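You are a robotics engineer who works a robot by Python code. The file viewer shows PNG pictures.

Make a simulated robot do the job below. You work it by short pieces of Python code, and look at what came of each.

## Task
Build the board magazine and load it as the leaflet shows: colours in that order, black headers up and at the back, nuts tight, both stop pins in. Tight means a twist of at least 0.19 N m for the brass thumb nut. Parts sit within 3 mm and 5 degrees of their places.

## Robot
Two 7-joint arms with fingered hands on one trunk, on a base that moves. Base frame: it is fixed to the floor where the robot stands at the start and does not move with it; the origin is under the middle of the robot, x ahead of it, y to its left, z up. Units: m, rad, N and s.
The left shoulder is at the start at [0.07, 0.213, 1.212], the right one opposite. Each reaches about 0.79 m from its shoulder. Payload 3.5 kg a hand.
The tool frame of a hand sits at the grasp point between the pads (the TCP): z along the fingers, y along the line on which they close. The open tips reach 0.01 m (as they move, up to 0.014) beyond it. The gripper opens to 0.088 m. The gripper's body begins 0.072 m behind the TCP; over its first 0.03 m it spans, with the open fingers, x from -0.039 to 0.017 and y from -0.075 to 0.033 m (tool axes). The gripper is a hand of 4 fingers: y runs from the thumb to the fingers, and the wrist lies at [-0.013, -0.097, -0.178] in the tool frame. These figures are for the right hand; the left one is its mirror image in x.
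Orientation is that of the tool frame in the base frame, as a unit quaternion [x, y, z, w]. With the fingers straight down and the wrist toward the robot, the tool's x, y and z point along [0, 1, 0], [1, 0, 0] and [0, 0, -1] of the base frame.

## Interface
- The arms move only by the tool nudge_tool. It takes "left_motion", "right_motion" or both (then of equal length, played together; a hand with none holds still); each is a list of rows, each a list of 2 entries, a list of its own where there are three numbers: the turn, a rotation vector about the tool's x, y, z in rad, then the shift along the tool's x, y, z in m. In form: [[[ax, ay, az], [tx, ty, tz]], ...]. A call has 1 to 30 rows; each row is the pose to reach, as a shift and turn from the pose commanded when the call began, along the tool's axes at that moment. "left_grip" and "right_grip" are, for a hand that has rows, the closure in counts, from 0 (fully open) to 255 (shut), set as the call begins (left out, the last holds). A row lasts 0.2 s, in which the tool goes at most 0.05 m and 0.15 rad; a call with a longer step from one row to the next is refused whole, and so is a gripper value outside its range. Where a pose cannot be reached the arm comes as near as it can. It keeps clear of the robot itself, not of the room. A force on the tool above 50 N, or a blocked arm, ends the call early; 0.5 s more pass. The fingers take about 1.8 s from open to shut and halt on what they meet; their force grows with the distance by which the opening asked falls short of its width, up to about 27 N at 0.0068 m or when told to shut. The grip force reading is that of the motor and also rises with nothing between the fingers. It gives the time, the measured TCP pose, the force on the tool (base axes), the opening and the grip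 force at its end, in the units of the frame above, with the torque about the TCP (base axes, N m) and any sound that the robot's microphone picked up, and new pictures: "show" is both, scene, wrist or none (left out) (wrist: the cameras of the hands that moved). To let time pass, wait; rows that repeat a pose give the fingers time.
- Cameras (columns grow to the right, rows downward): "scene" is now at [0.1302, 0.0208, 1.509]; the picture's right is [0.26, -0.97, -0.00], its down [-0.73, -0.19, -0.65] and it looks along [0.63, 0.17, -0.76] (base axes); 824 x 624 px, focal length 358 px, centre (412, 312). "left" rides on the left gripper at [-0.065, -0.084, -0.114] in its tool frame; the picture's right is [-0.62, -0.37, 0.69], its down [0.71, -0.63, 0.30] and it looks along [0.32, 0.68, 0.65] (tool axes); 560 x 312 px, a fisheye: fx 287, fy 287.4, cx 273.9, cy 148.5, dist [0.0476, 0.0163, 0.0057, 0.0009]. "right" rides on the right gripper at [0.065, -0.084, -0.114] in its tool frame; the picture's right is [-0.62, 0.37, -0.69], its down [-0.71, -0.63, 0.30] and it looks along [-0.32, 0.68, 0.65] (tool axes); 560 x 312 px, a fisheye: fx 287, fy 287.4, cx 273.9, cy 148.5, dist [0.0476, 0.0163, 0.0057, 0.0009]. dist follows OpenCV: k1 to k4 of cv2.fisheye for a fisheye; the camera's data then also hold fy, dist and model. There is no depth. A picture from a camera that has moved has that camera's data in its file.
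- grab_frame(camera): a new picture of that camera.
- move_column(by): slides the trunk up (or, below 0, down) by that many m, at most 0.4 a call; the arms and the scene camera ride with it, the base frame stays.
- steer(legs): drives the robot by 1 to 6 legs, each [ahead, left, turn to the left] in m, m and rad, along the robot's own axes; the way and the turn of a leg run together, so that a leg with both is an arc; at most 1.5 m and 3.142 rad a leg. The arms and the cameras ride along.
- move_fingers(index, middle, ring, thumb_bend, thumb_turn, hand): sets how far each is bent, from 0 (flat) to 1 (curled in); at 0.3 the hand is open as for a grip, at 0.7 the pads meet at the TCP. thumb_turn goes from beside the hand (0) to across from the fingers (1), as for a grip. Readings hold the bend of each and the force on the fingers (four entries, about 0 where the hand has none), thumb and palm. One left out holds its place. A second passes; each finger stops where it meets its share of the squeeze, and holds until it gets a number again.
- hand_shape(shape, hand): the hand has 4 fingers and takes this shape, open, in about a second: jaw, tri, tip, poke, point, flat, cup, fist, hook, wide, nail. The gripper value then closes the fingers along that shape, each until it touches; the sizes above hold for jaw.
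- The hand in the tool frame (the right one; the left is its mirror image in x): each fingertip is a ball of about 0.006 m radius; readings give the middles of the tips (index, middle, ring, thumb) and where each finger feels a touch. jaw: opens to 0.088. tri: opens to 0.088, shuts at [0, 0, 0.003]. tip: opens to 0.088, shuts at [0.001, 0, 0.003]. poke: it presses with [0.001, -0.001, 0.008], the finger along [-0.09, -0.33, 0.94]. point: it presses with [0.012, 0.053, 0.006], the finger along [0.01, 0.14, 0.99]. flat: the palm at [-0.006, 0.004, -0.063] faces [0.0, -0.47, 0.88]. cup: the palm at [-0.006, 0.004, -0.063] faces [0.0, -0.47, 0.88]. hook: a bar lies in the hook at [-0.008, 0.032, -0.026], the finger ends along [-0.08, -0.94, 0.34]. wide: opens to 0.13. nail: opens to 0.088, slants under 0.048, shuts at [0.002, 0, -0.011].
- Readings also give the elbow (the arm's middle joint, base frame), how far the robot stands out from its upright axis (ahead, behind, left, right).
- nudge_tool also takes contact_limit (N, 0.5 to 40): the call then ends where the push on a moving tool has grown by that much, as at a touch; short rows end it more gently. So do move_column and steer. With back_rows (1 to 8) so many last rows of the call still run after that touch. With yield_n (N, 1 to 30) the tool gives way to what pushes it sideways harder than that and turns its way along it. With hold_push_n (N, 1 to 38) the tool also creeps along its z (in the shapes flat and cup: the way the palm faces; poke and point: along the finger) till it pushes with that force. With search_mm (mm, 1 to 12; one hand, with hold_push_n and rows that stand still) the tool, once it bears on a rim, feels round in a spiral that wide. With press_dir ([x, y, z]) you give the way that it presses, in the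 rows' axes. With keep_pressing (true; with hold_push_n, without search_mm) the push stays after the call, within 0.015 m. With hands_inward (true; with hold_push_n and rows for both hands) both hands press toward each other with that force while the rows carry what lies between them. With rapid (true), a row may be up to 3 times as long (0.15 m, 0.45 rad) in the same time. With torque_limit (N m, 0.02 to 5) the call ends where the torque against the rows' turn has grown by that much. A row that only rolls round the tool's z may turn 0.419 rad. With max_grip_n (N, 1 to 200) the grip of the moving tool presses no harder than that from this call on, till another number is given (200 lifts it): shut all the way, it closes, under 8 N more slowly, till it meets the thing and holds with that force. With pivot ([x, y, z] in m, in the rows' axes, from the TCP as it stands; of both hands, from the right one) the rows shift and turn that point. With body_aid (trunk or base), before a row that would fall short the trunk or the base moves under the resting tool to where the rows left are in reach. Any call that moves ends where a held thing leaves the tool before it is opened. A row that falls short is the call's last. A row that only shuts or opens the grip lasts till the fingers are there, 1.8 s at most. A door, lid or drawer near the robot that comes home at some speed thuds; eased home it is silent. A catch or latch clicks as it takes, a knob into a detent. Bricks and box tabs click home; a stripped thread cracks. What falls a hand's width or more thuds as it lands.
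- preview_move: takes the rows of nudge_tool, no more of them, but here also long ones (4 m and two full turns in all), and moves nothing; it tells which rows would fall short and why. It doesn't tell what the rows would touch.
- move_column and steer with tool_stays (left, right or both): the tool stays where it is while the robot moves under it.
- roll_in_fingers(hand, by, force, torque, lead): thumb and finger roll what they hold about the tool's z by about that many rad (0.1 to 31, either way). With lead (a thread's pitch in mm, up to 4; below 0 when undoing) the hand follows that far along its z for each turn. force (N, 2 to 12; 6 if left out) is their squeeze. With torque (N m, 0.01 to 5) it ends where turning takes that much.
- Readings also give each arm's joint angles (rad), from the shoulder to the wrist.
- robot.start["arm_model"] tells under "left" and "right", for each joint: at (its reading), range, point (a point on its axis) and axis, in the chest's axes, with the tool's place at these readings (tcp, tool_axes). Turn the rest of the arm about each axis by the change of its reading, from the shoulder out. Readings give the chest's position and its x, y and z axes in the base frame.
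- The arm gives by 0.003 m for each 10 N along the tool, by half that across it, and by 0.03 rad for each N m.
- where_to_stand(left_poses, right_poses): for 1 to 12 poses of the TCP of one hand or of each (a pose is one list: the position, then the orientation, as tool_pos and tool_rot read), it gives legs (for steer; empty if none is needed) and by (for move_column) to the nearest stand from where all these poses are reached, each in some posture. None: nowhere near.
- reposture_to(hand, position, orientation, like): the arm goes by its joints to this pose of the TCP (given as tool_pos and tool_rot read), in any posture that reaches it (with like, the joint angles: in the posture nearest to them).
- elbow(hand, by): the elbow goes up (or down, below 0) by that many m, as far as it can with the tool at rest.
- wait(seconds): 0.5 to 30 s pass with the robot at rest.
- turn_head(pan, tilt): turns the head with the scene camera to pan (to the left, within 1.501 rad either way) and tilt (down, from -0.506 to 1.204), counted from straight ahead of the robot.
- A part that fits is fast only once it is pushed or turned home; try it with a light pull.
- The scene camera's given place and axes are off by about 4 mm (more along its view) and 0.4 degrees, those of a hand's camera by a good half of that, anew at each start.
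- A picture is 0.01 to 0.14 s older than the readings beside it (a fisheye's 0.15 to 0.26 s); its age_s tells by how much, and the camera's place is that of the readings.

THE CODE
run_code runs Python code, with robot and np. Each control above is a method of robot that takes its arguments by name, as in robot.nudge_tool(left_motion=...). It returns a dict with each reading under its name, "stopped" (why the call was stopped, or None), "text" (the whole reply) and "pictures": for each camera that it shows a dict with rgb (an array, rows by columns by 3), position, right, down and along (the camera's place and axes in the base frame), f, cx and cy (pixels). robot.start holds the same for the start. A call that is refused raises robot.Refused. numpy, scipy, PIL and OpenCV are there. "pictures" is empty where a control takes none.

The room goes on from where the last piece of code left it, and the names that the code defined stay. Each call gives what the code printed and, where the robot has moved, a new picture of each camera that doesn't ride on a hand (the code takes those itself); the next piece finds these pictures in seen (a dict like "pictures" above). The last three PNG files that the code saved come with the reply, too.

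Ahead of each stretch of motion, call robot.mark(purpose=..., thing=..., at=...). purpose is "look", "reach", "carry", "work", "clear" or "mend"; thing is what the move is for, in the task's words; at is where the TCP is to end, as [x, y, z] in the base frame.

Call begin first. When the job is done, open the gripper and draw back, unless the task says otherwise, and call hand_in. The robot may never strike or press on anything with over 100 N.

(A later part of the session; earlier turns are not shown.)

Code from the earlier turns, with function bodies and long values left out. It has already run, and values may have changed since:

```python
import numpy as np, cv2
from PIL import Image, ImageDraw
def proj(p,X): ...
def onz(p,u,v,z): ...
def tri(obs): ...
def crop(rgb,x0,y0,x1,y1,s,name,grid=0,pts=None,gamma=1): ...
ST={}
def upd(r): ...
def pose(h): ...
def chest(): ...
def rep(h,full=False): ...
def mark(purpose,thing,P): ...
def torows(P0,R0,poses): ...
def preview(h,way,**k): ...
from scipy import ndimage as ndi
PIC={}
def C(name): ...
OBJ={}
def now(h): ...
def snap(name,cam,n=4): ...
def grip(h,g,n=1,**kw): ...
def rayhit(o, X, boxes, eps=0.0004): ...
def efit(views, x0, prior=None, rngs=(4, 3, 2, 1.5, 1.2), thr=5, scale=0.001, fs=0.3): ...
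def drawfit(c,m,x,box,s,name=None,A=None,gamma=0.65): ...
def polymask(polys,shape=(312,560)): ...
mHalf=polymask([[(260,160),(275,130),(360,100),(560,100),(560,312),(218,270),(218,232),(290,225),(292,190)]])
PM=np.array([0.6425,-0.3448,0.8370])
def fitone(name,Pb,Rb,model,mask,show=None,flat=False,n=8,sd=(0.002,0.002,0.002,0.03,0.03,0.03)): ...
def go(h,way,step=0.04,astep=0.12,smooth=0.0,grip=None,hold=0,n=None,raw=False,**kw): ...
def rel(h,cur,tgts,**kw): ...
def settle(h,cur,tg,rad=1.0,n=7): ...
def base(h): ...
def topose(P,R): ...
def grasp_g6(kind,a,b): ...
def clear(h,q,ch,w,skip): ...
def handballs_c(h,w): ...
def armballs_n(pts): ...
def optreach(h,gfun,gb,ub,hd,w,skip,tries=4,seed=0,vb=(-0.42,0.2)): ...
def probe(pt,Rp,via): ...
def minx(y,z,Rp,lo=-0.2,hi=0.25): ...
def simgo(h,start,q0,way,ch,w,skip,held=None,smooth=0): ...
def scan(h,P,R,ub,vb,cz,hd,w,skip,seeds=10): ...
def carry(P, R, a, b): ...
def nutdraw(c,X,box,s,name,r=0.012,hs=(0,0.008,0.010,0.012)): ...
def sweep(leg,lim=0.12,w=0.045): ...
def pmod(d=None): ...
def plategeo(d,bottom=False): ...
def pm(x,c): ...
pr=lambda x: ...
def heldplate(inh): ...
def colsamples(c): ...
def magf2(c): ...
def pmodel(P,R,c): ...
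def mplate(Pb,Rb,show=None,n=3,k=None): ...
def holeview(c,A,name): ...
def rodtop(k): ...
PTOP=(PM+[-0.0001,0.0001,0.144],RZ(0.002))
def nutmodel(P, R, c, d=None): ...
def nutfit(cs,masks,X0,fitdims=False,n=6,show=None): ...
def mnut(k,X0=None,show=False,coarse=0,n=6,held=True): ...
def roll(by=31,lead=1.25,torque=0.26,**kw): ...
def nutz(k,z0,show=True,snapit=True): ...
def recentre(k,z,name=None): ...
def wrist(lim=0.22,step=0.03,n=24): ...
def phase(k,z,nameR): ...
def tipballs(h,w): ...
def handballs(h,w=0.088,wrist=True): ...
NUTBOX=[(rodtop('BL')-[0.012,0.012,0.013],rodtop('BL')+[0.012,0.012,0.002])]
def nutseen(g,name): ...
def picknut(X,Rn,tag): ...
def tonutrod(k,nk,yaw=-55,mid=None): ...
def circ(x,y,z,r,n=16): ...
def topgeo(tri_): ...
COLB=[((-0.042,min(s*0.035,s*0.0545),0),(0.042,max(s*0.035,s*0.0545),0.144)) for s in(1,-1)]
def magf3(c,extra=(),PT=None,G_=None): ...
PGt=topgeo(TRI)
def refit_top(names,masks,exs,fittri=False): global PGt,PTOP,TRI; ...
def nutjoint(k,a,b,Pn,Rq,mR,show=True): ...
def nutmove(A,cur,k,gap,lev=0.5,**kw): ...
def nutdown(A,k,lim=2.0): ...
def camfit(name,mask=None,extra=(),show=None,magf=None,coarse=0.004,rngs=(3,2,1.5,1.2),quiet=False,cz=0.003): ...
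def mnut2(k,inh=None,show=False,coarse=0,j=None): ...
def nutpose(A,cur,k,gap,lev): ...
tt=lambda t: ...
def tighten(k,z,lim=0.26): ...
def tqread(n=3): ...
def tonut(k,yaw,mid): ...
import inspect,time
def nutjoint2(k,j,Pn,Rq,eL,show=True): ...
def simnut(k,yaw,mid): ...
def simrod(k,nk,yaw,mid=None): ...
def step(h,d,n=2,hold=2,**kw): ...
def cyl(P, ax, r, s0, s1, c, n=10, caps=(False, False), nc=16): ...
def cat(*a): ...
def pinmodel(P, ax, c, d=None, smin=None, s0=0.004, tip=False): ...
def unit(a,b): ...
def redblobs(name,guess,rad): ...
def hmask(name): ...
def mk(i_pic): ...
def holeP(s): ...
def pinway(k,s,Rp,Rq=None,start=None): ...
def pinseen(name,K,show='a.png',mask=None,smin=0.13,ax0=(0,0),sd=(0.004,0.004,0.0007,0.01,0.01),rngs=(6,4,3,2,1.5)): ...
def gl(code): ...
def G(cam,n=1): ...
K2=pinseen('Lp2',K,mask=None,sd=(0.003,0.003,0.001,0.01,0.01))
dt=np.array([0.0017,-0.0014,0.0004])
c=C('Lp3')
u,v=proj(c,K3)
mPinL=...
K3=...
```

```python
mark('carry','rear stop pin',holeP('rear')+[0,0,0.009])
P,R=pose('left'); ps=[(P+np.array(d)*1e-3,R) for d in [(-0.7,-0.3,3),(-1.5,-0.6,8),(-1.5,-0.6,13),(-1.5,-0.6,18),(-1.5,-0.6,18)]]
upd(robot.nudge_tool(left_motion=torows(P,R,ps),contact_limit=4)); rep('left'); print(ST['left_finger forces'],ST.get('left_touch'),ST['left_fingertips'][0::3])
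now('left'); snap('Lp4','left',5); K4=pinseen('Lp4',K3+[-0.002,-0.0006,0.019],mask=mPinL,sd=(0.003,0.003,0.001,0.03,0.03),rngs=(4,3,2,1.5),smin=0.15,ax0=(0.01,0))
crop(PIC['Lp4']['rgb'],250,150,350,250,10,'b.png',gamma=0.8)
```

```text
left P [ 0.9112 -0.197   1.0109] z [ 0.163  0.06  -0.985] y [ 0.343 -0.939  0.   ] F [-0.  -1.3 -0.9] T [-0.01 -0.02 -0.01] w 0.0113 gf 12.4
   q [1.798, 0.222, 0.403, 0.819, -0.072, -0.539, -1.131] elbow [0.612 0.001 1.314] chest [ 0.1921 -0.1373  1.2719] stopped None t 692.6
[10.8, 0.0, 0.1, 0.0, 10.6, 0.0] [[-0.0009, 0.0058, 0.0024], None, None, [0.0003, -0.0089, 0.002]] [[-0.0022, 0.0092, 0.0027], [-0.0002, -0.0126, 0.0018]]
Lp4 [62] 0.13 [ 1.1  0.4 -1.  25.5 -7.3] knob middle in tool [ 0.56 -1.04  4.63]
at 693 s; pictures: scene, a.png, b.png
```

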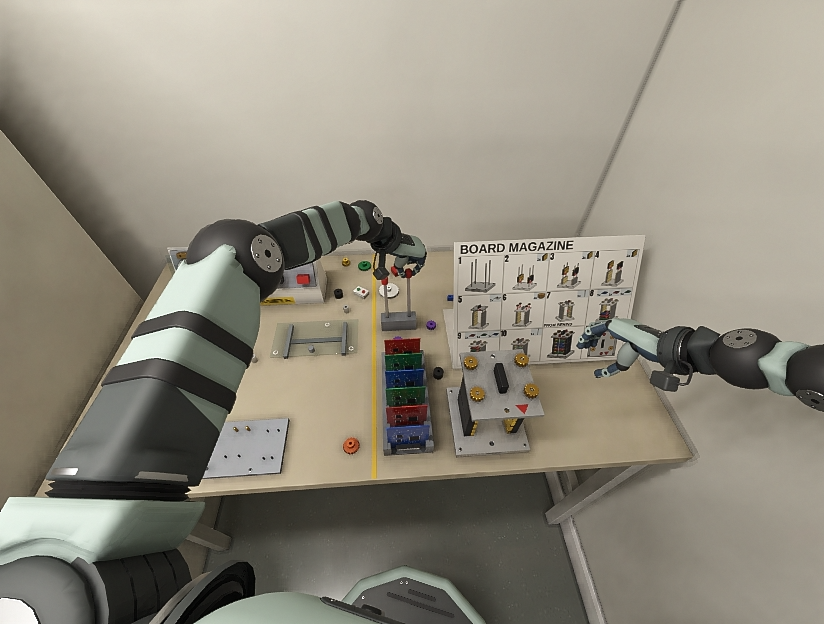

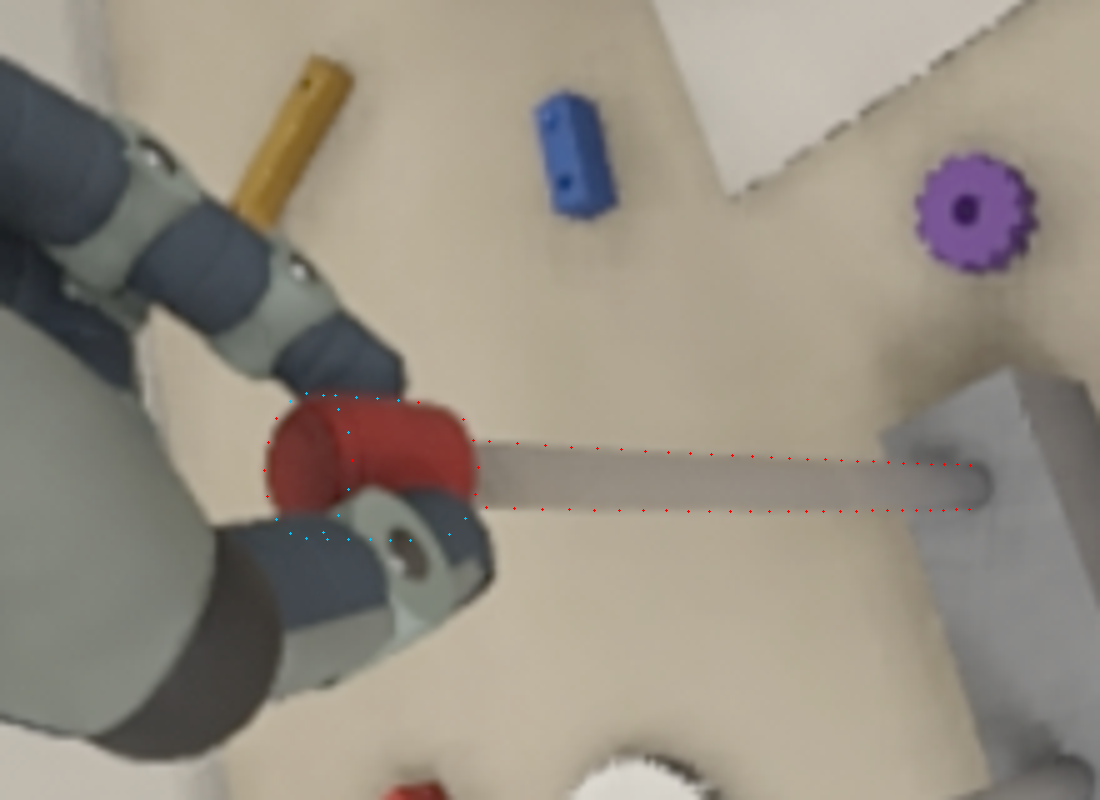

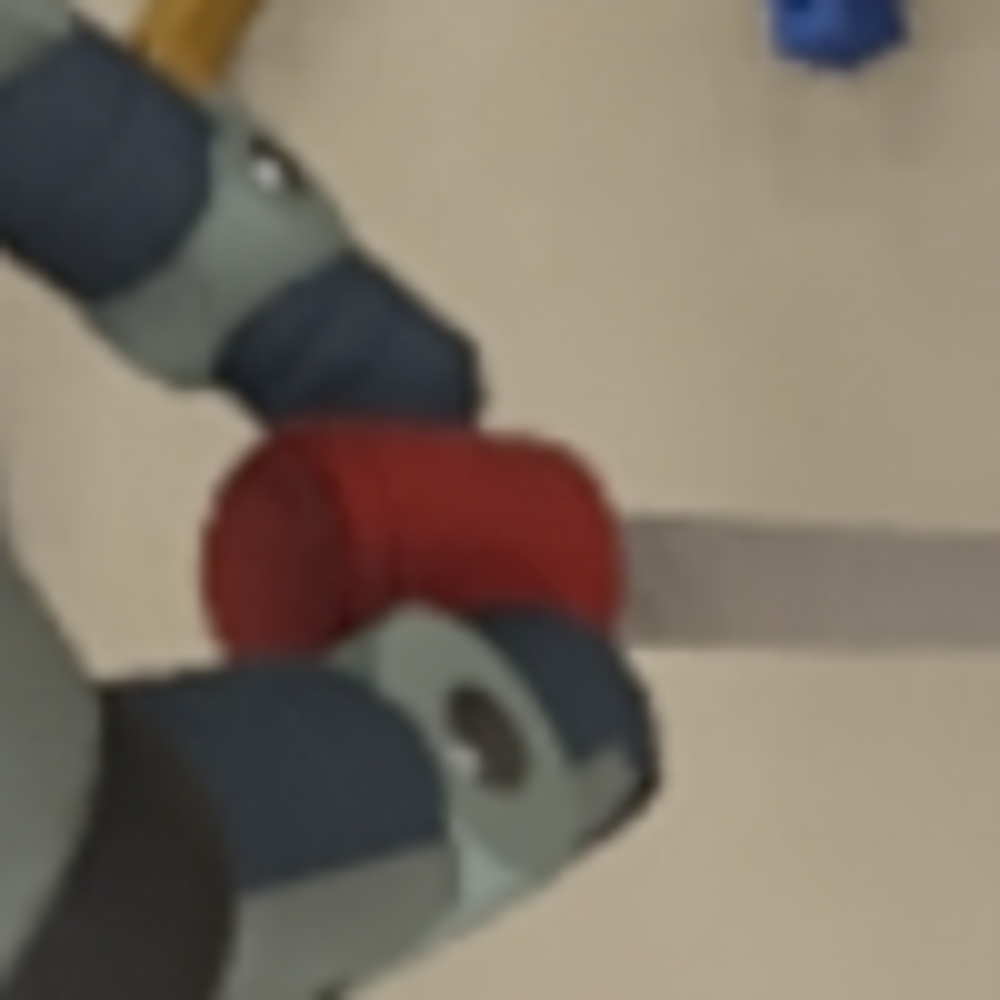

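```python
upd(robot.wait(seconds=1.5)); rep('left'); print(ST['left_finger forces'],ST.get('left_touch'),ST['left_fingertips'][0::3])
now('left'); snap('Lp5','left',5)
a=PIC['Lp4']['rgb'].astype(float); b=PIC['Lp5']['rgb'].astype(float)
Image.fromarray(np.clip(128+4*(b-a)[150:250,250:450],0,255).astype(np.uint8)).resize((1400,700),Image.BICUBIC).save('a.png')
K5=pinseen('Lp5',K4,mask=mPinL,sd=(0.003,0.003,0.001,0.03,0.03),rngs=(4,3,2,1.5),smin=0.15,ax0=(0.03,0),show=None)
```

```text
left P [ 0.9111 -0.1971  1.0106] z [ 0.163  0.059 -0.985] y [ 0.341 -0.94  -0.   ] F [ 0.2  0.9 -0.5] T [ 0.01 -0.03 -0.04] w 0.0106 gf 11.9
   q [1.796, 0.222, 0.401, 0.819, -0.072, -0.539, -1.131] elbow [0.613 0.002 1.31 ] chest [ 0.1921 -0.1373  1.2719] stopped None t 694.1
[10.5, 0.0, 0.1, 0.0, 10.0, 0.0] [[-0.0019, 0.0059, 0.003], None, None, [-0.0006, -0.0088, 0.0015]] [[-0.0022, 0.0092, 0.0027], [-0.0009, -0.0124, 0.0016]]
Lp5 [62] 0.17 [  0.   -0.4  -0.8  24.2 -17.9] knob middle in tool [ 0.66 -0.76  5.06]
at 694 s; pictures: scene, a.png
```

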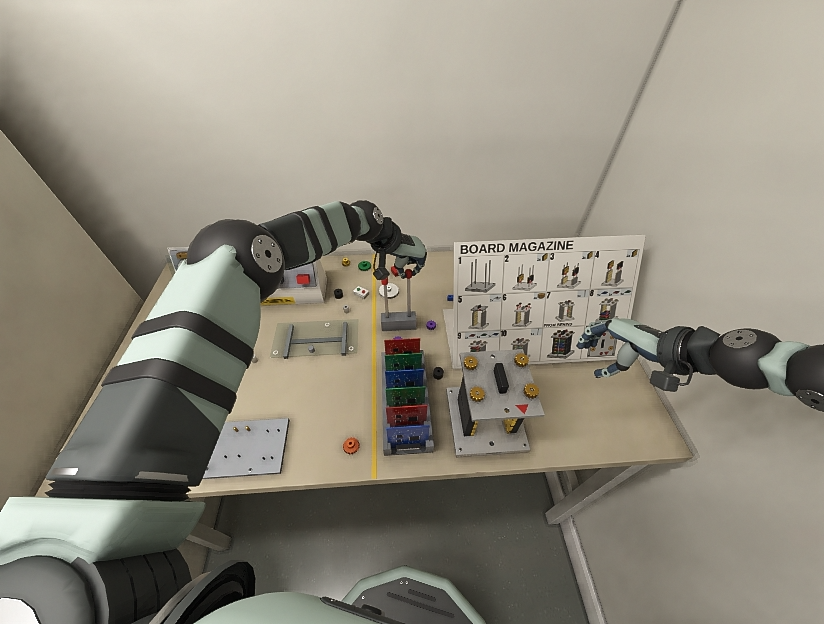

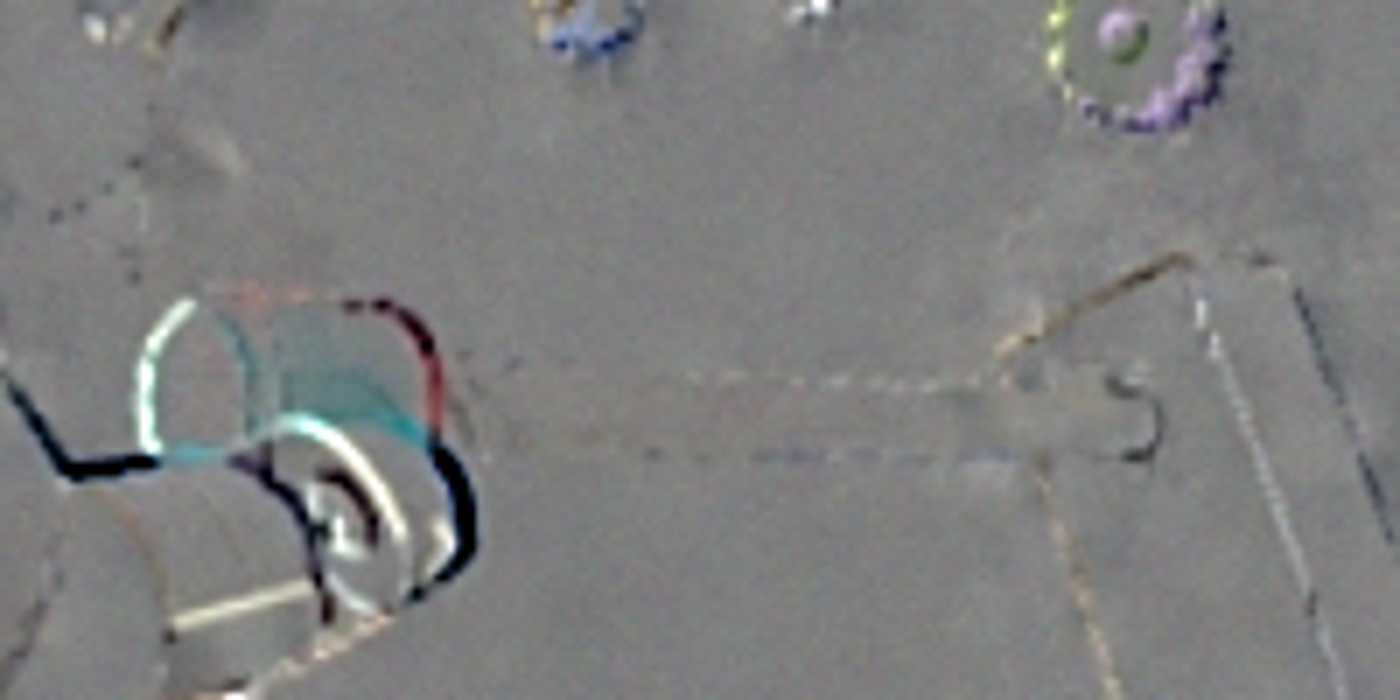

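```python
upd(robot.wait(seconds=2)); rep('left'); print(ST['left_finger forces'],ST.get('left_touch'),ST['left_fingertips'][0::3])
now('left'); snap('Lp6','left',5)
a=PIC['Lp5']['rgb'].astype(float); b=PIC['Lp6']['rgb'].astype(float)
Image.fromarray(np.clip(128+4*(b-a)[150:250,250:450],0,255).astype(np.uint8)).resize((1400,700),Image.BICUBIC).save('a.png')
snap('Sp6','scene',6); c=C('Sp6'); u,v=proj(c,np.array([0.914,-0.18,0.97])); crop(c['rgb'],int(u)-45,int(v)-45,int(u)+45,int(v)+45,10,'b.png',gamma=0.8)
```

```text
left P [ 0.911  -0.197   1.0106] z [ 0.163  0.062 -0.985] y [ 0.344 -0.939 -0.002] F [-0.1  0.9  0.1] T [ 0.01 -0.03  0.02] w 0.0107 gf 12.1
   q [1.796, 0.222, 0.401, 0.819, -0.072, -0.539, -1.131] elbow [0.613 0.002 1.31 ] chest [ 0.1921 -0.1372  1.2719] stopped None t 696.1
[10.4, 0.0, 0.0, 0.0, 10.1, 0.0] [[-0.002, 0.0061, 0.0029], None, None, [-0.0005, -0.0084, 0.0029]] [[-0.0022, 0.0092, 0.0027], [-0.0019, -0.0124, 0.002]]
at 696 s; pictures: scene, a.png, b.png
```

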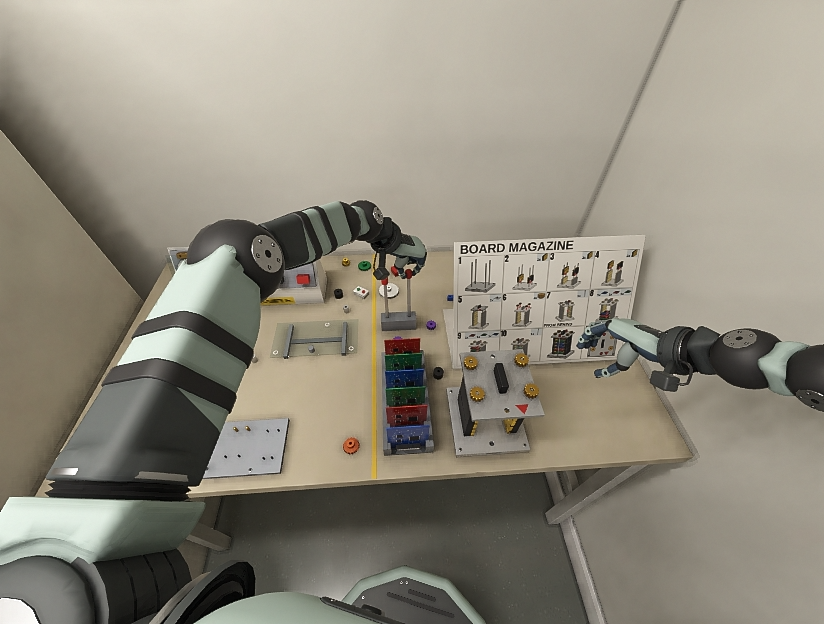

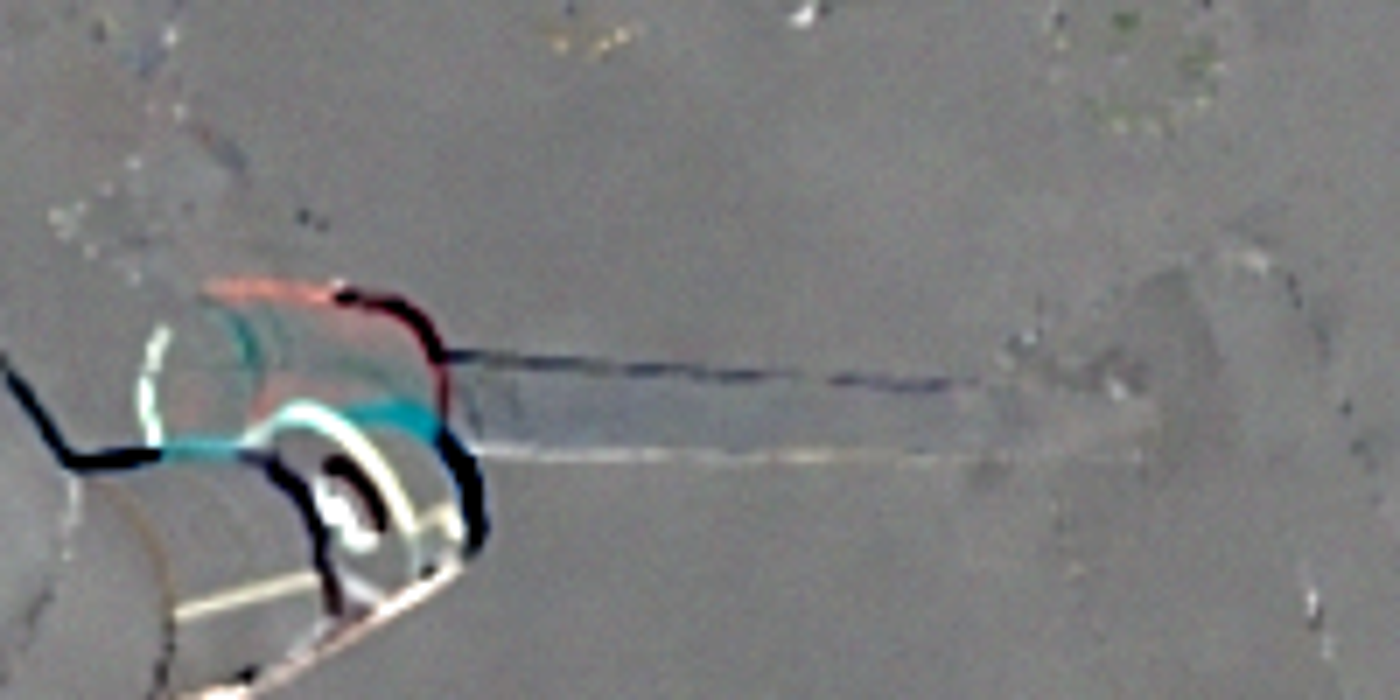

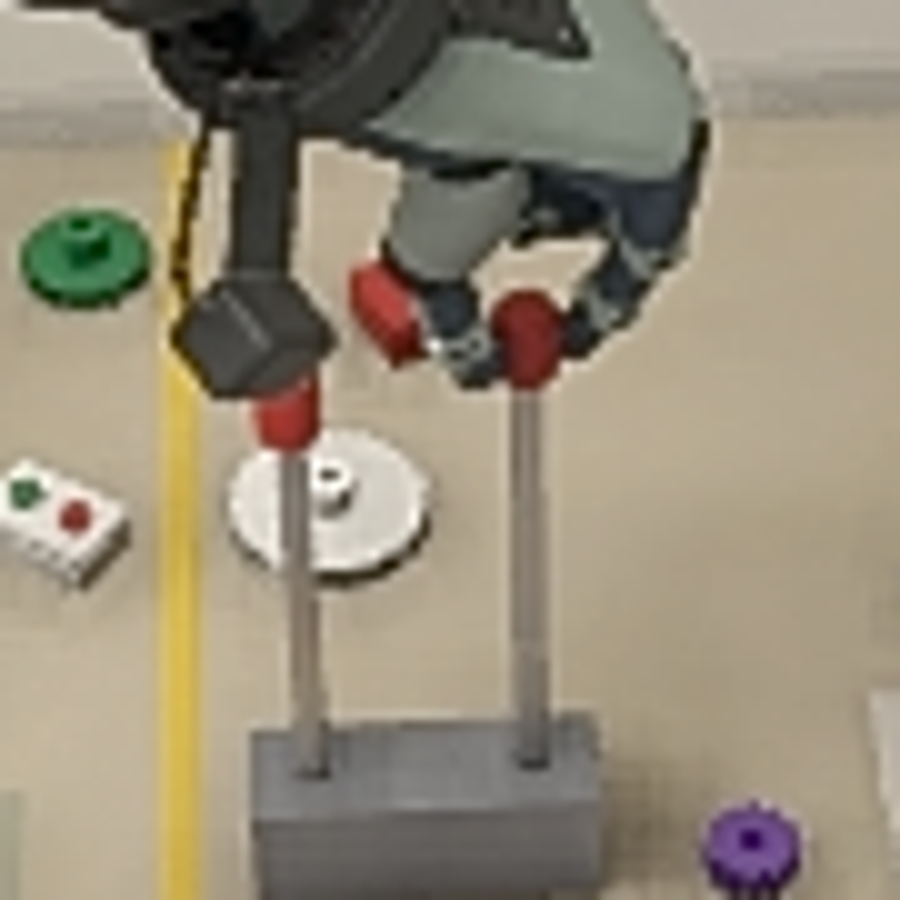

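```python
grip('left',255,n=3,max_grip_n=6); rep('left'); print(ST['left_finger forces'],ST.get('left_touch'),ST['left_fingertips'][0::3])
now('left'); snap('Lp7','left',5)
upd(robot.wait(seconds=2)); rep('left'); print(ST['left_finger forces'],ST.get('left_touch'),ST['left_fingertips'][0::3])
now('left'); snap('Lp8','left',5)
a=PIC['Lp7']['rgb'].astype(float); b=PIC['Lp8']['rgb'].astype(float)
Image.fromarray(np.clip(128+4*(b-a)[150:250,250:450],0,255).astype(np.uint8)).resize((1400,700),Image.BICUBIC).save('a.png'); crop(PIC['Lp8']['rgb'],250,150,350,250,10,'b.png',gamma=0.8)
```

```text
left P [ 0.911  -0.197   1.0106] z [ 0.163  0.062 -0.985] y [ 0.344 -0.939 -0.002] F [-0.2 -1.2 -0.8] T [ 0.    0.01 -0.02] w 0.0112 gf 5.7
   q [1.796, 0.222, 0.401, 0.819, -0.072, -0.541, -1.131] elbow [0.613 0.002 1.31 ] chest [ 0.1921 -0.1372  1.2719] stopped None t 697.2
[5.4, 0.0, 0.0, 0.1, 5.3, 0.1] [[-0.0005, 0.0066, 0.003], None, None, [-0.0006, -0.0084, 0.0026]] [[-0.0014, 0.0103, 0.0025], [-0.0016, -0.0144, 0.0027]]
left P [ 0.911  -0.197   1.0106] z [ 0.163  0.062 -0.985] y [ 0.344 -0.939 -0.002] F [ 0.   0.4 -1. ] T [ 0.01 -0.01  0.  ] w 0.0116 gf 5.8
   q [1.796, 0.222, 0.401, 0.819, -0.072, -0.541, -1.131] elbow [0.613 0.002 1.31 ] chest [ 0.1921 -0.1372  1.2719] stopped None t 699.2
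[5.1, 0.0, 0.0, 0.1, 5.1, 0.0] [[0.0005, 0.0059, 0.0028], None, None, [0.0, -0.009, 0.0027]] [[-0.0014, 0.0103, 0.0025], [-0.0015, -0.0142, 0.0037]]
at 699 s; pictures: scene, a.png, b.png
```

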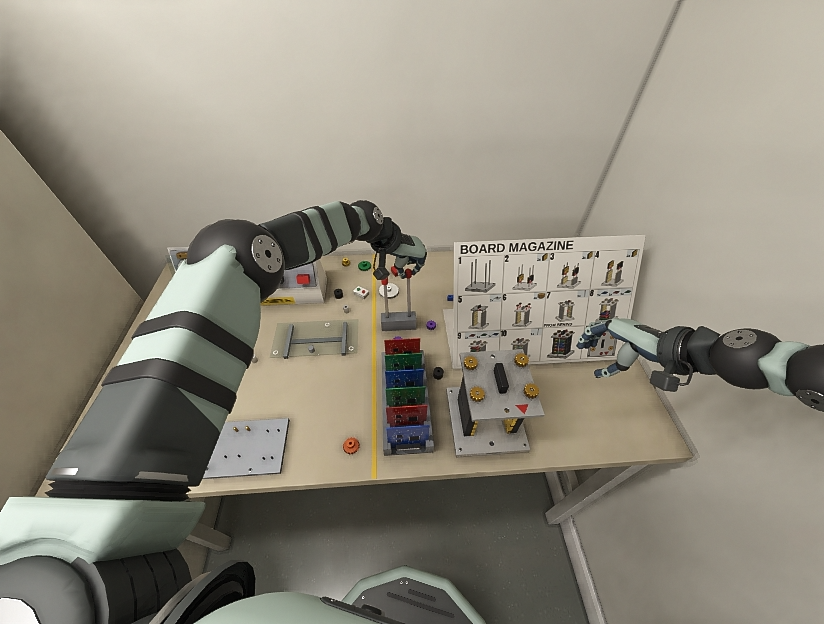

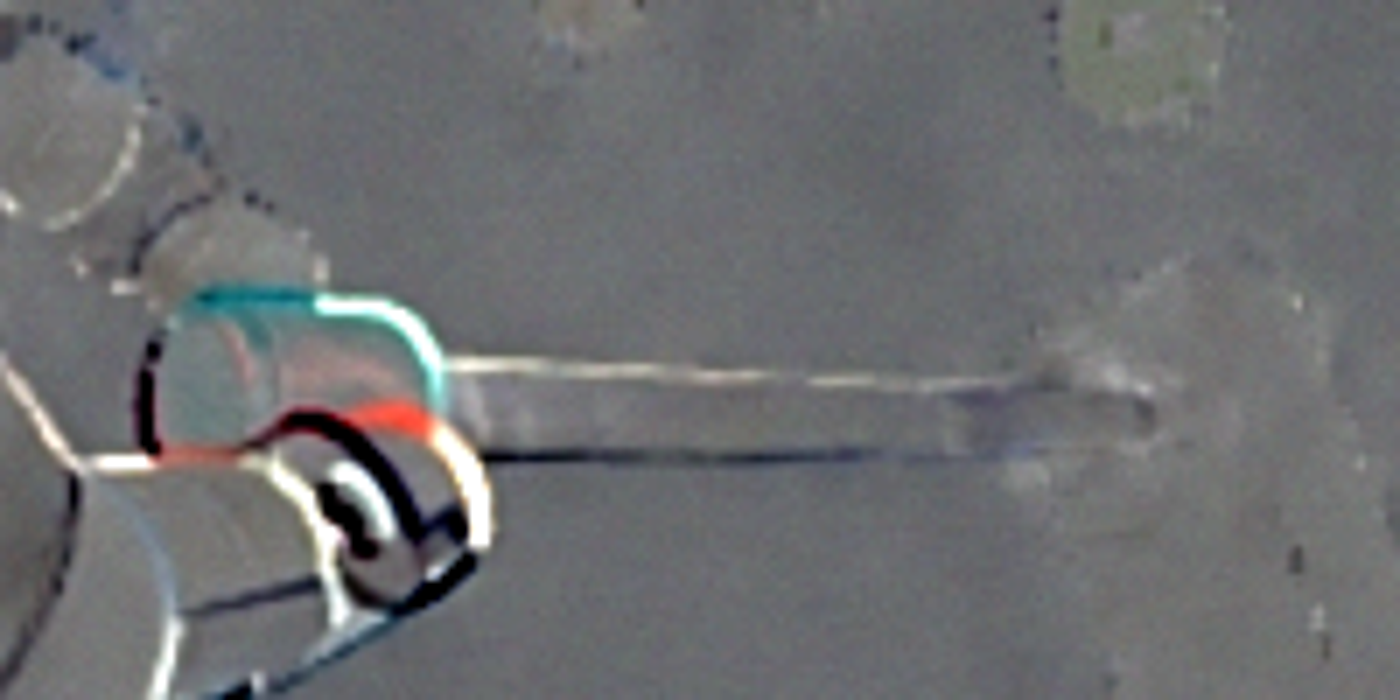

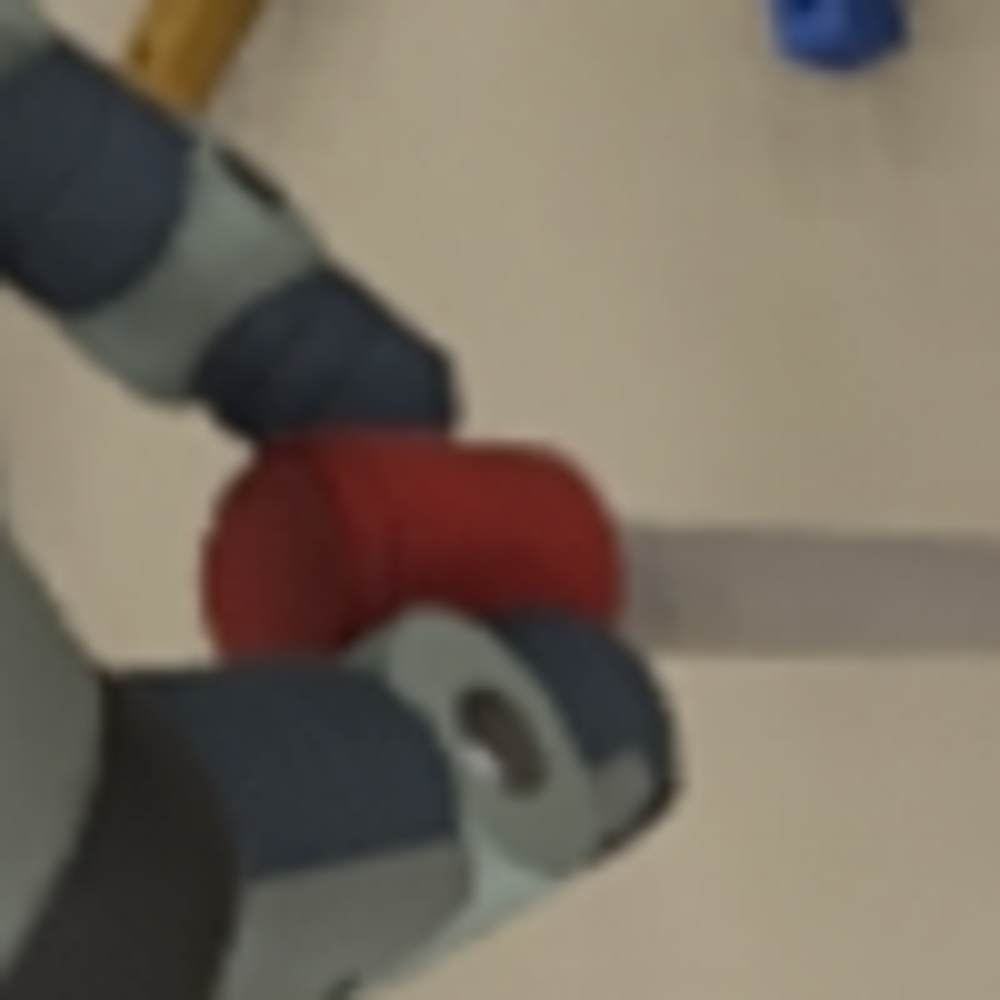

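```python
P,R=pose('left'); H=holeP('rear')+[0,0,0.009]-R@np.array([0.0003,-0.0022,0.0035])
way=[(P+[0,0,0.035],R),(P+[-0.03,-0.01,0.13],R),(H+[0.04,0.07,0.195],R),(H+[0,0,0.185],R)]
held=np.array([list(R.T@np.array([0,0,-s]))+[0.005] for s in np.arange(0.02,0.171,0.01)])
q,me,mm,res,pts=simgo('left',(P,R),ST['left_joint angles'],way,chest(),0.016,['table','pinR','pinblock'],held=held,smooth=0.6); print(me,mm,{a:b for a,b in res.items() if b[0]<0.04})
t=preview('left',way); assert t.startswith('every row') and me<0.001 and min(b[0] for b in res.values())>0.012
OBJ.pop('pinR'); go('left',way,step=0.022,smooth=0.6,raw=True,hold=3); rep('left'); print(ST['left_finger forces'],ST.get('left_touch'),ST['left_fingertips'][0::3])
now('left'); now('right'); snap('Lq1','left',6); snap('Rq1','right',6); snap('Sq1','scene',4)
crop(PIC['Lq1']['rgb'],0,0,560,312,3,'a.png',gamma=0.8); crop(PIC['Rq1']['rgb'],0,0,560,312,3,'b.png',gamma=0.8)
```

```text
0.0 0.39 {'pinL': (0.037, 0.05, [-0.0, -0.01, 0.0]), 'tplate': (0.022, 1.0, [-0.03, -0.0, 0.17]), 'nutBL': (0.028, 0.9, [-0.03, -0.0, 0.17]), 'rodBL': (0.038, 0.9, [-0.03, -0.0, 0.17]), 'thandle': (0.026, 1.0, [-0.03, -0.0, 0.17]), 'nutBR': (0.034, 1.0, [-0.03, -0.0, 0.17])}
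left P [ 0.693  -0.3507  1.1839] z [ 0.163  0.061 -0.985] y [ 0.341 -0.94  -0.002] F [-0.8 -0.4 -0.3] T [ 0.03 -0.    0.01] w 0.0116 gf 6.0
   q [2.491, -0.005, 0.688, 1.595, 0.267, -0.309, -0.686] elbow [ 0.504 -0.034  1.492] chest [ 0.1913 -0.138   1.27  ] stopped None t 704.0
[5.2, 0.1, 0.0, 0.1, 5.2, 0.1] [[0.0001, 0.0057, 0.0028], None, None, [0.0005, -0.0098, 0.0029]] [[-0.0014, 0.0103, 0.0025], [-0.0003, -0.0142, 0.0024]]
at 704 s; pictures: scene, a.png, b.png
```

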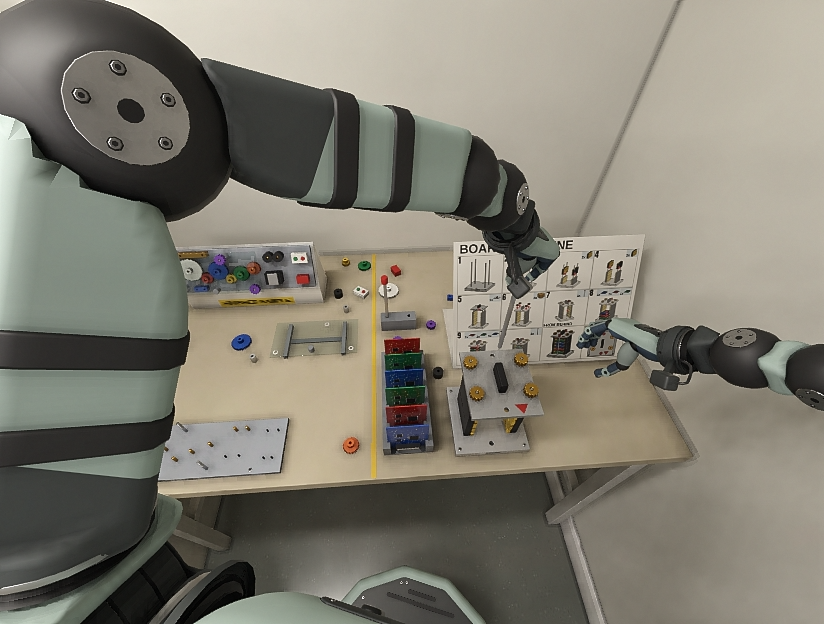

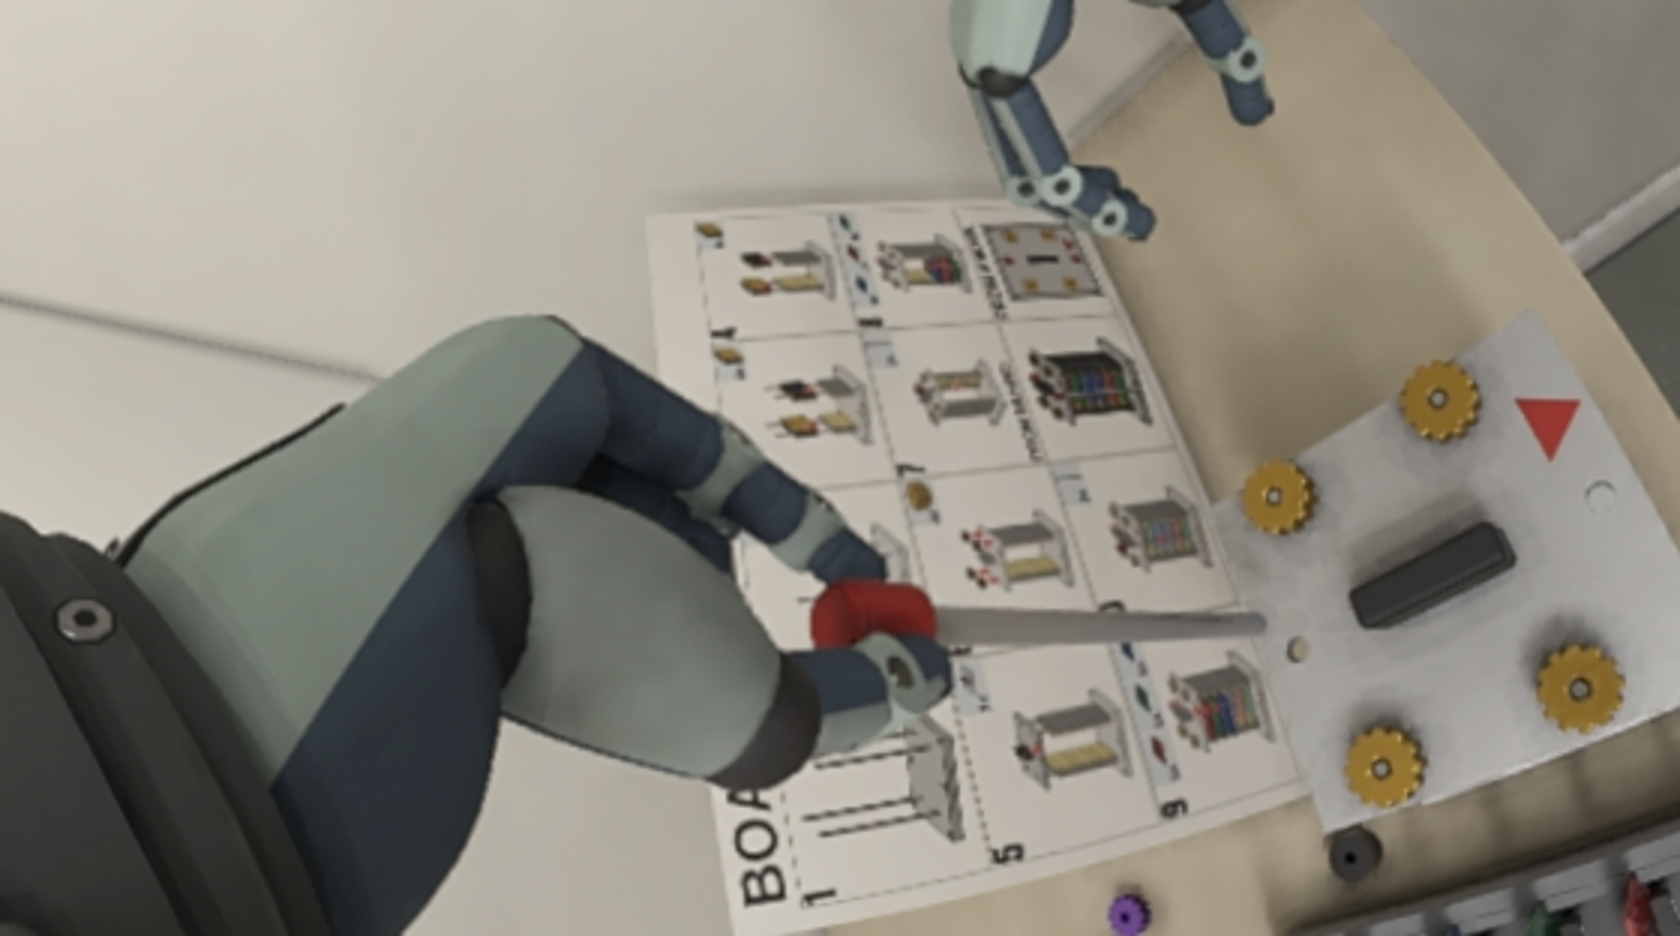

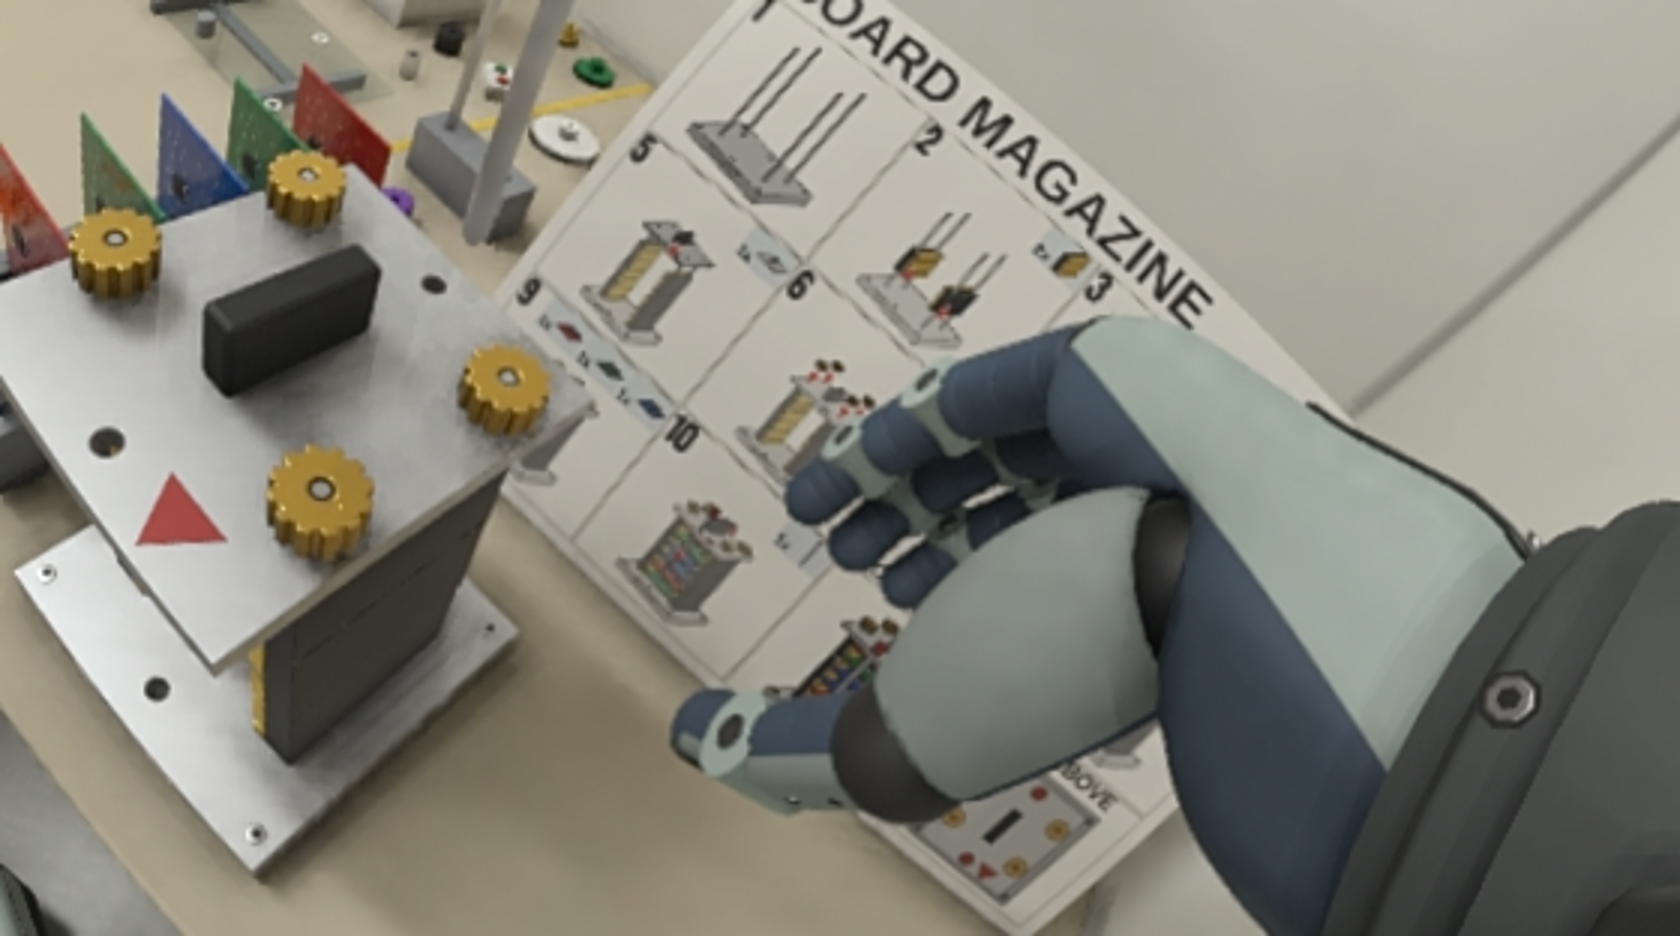

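```python
ims=[crop(PIC['Rq1']['rgb'],135,55,180,105,16,None,gamma=0.8),crop(PIC['Lq1']['rgb'],400,185,445,235,16,None,gamma=0.8)]; Image.fromarray(np.hstack(ims)).save('c.png')
def pincams(a,b,K,ax,L,mR=None):
    ex=list(NUTBOX); ms=[]
    for n,base_ in((a,mPinL),(b,mHalf if mR is None else mR)):
        m=base_.copy(); c=C(n); uv=proj(c,np.array([K-ax*s for s in np.linspace(0,L,30)]))
        for p_ in uv:
            if np.abs(p_).max()<2000: cv2.circle(m,(int(p_[0]),int(p_[1])),14,1,-1)
        ms.append(m)
    return [camfit(n,m,ex) for n,m in zip((a,b),ms)],ms
P,R=pose('left'); K=P+R@np.array([0.0003,-0.0022,0.0035])+[0,0,0.009]
((cL,eL),(cR,eR)),ms=pincams('Lq1','Rq1',K,np.array([0,0,1.]),0.17)
X,res=tri([(cL,420.5,207.7),(cR,159.3,79.3)]); print('tip',(X-holeP('rear'))*1000,res,'knob',(K+eL[:3]-holeP('rear'))*1000,np.linalg.norm(K-X))
```

```text
Lq1 n [211] med 0.136 [ 0.2 -0.2  0.9 -2.8  3.1  1.8]
Rq1 n [381] med 0.141 [-0.4  0.4  0.6 -0.  -1.1  2. ]
tip [ 0.1978 -8.7715 25.7536] [array([-1.5, -0.3]), array([-1.6,  0.3])] knob [  0.9724  -4.196  203.4826] 0.17693550829899612
at 704 s; pictures: c.png
```

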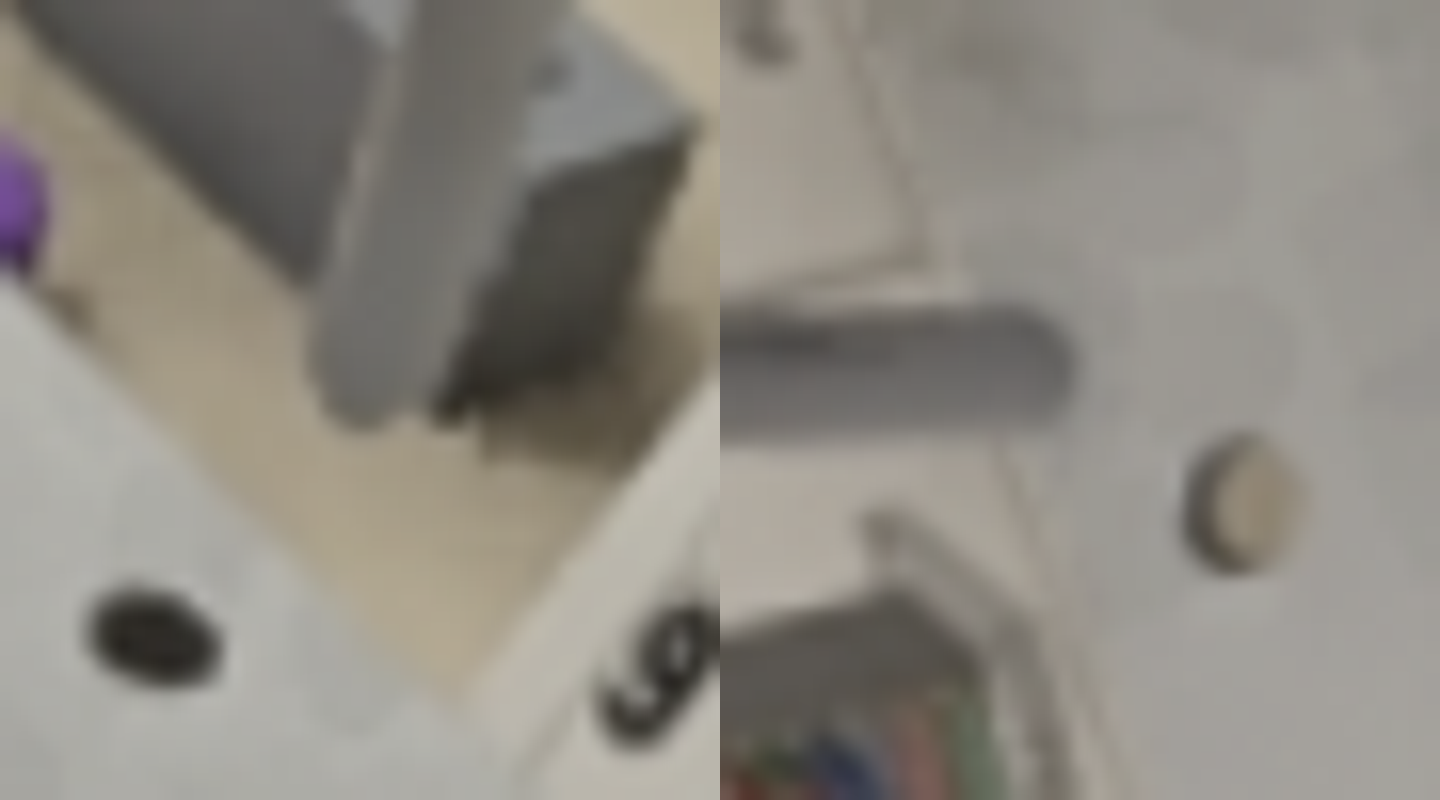

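```python
def ball(P,r,c,ax,n=9,span=80):
    o=c['position']-P; d=np.linalg.norm(o); e=o/d; a=-ax+e*(e@ax); a/=np.linalg.norm(a); b=np.cross(e,a); th=np.radians(np.linspace(-span,span,n))
    X=P+e*r*r/d+r*np.sqrt(1-(r/d)**2)*(np.outer(np.cos(th),a)+np.outer(np.sin(th),b)); return X,np.outer(-np.sin(th),a)+np.outer(np.cos(th),b),np.ones(n,bool)
PIN=dict(rk=0.0078,hk=0.0177,rs=0.0038,L=0.177)
def pinfull(Pt,ax,c,d=None,occ=True):
    # Pt: the pin's lower end
    d=d or PIN; K=Pt+ax*d['L']; S=Pt+ax*d['rs']
    X,T,V=cat(cyl(K,ax,d['rk'],-d['hk'],0,c,5,(True,True)),cyl(K,ax,d['rs'],-d['L']+d['rs'],-d['hk']-0.003,c,50),ball(S,d['rs'],c,ax))
    if occ:
        V=V&~rayhit(PTOP[1].T@(c['position']-PTOP[0]),(X-PTOP[0])@PTOP[1],PGt[2],0.0)&~rayhit(c['position']-PM,X-PM,COLB,0)&~rayhit(c['position'],X,NUTBOX,0)&(X[:,2]>PM[2])
    return X,T,V
def pinfit(cs,masks,Pt,ax,free=False,show=None,rngs=(4,3,2,1.5,1.2),sdp=0.004):
    dd=lambda x:dict(PIN,rs=PIN['rs']+x[5],L=PIN['L']+x[6]); a0=ax[:2]/ax[2]
    m=lambda x,c: pinfull(Pt+x[:3],unit(a0[0]+x[3],a0[1]+x[4]),c,dd(x)); sd=np.r_[[sdp]*3,0.03,0.03,(0.001 if free else 1e-6),(0.004 if free else 1e-6)]
    x,info=efit([(c,m,k,1) for c,k in zip(cs,masks)],np.zeros(7),prior=lambda x:x/sd,rngs=rngs,thr=3)
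    if free: print('rs,L',dd(x))
    if show:
        for c,f,Aa in zip(cs,show,info['A']):
            uv=proj(c,np.array([Pt,Pt+ax*PIN['L']])); H_,W_=c['rgb'].shape[:2]; x0,y0=np.clip(uv.min(0)-35,0,None).astype(int); x1,y1=np.minimum(uv.max(0)+45,(W_,H_)).astype(int)
            drawfit(c,m,x,(x0,y0,x1,y1),max(3,int(min(1400/(x1-x0),900/(y1-y0)))),f,Aa)
    print('pin n',info['n'],'med',round(info['med'],2),'sd',(info['sd'][:5]*1000).round(2)); return Pt+x[:3],unit(a0[0]+x[3],a0[1]+x[4])
ax=K+eL[:3]-X; ax/=np.linalg.norm(ax)
Pt,ax=pinfit([cL,cR],[mPinL,None],X,ax,free=True,show=('a.png','b.png'))
print('tip',(Pt-holeP('rear'))*1000,'lean',np.degrees(ax[:2]))
print(PGt[2]); 
```

```text
rs,L {'rk': 0.0078, 'hk': 0.0177, 'rs': np.float64(0.003872588527929551), 'L': np.float64(0.1784321155018042)}
pin n [113, 53] med 0.17 sd [0.15 0.08 0.31 2.71 1.21]
tip [-0.16   -8.463  25.1018] lean [0.063  1.5938]
[((-0.073, -0.062, 0), (0.063, 0.062, 0.008)), ((-0.0293, -0.006, 0.008), (0.019299999999999998, 0.006, 0.0335))]
at 704 s; pictures: a.png, b.png
```

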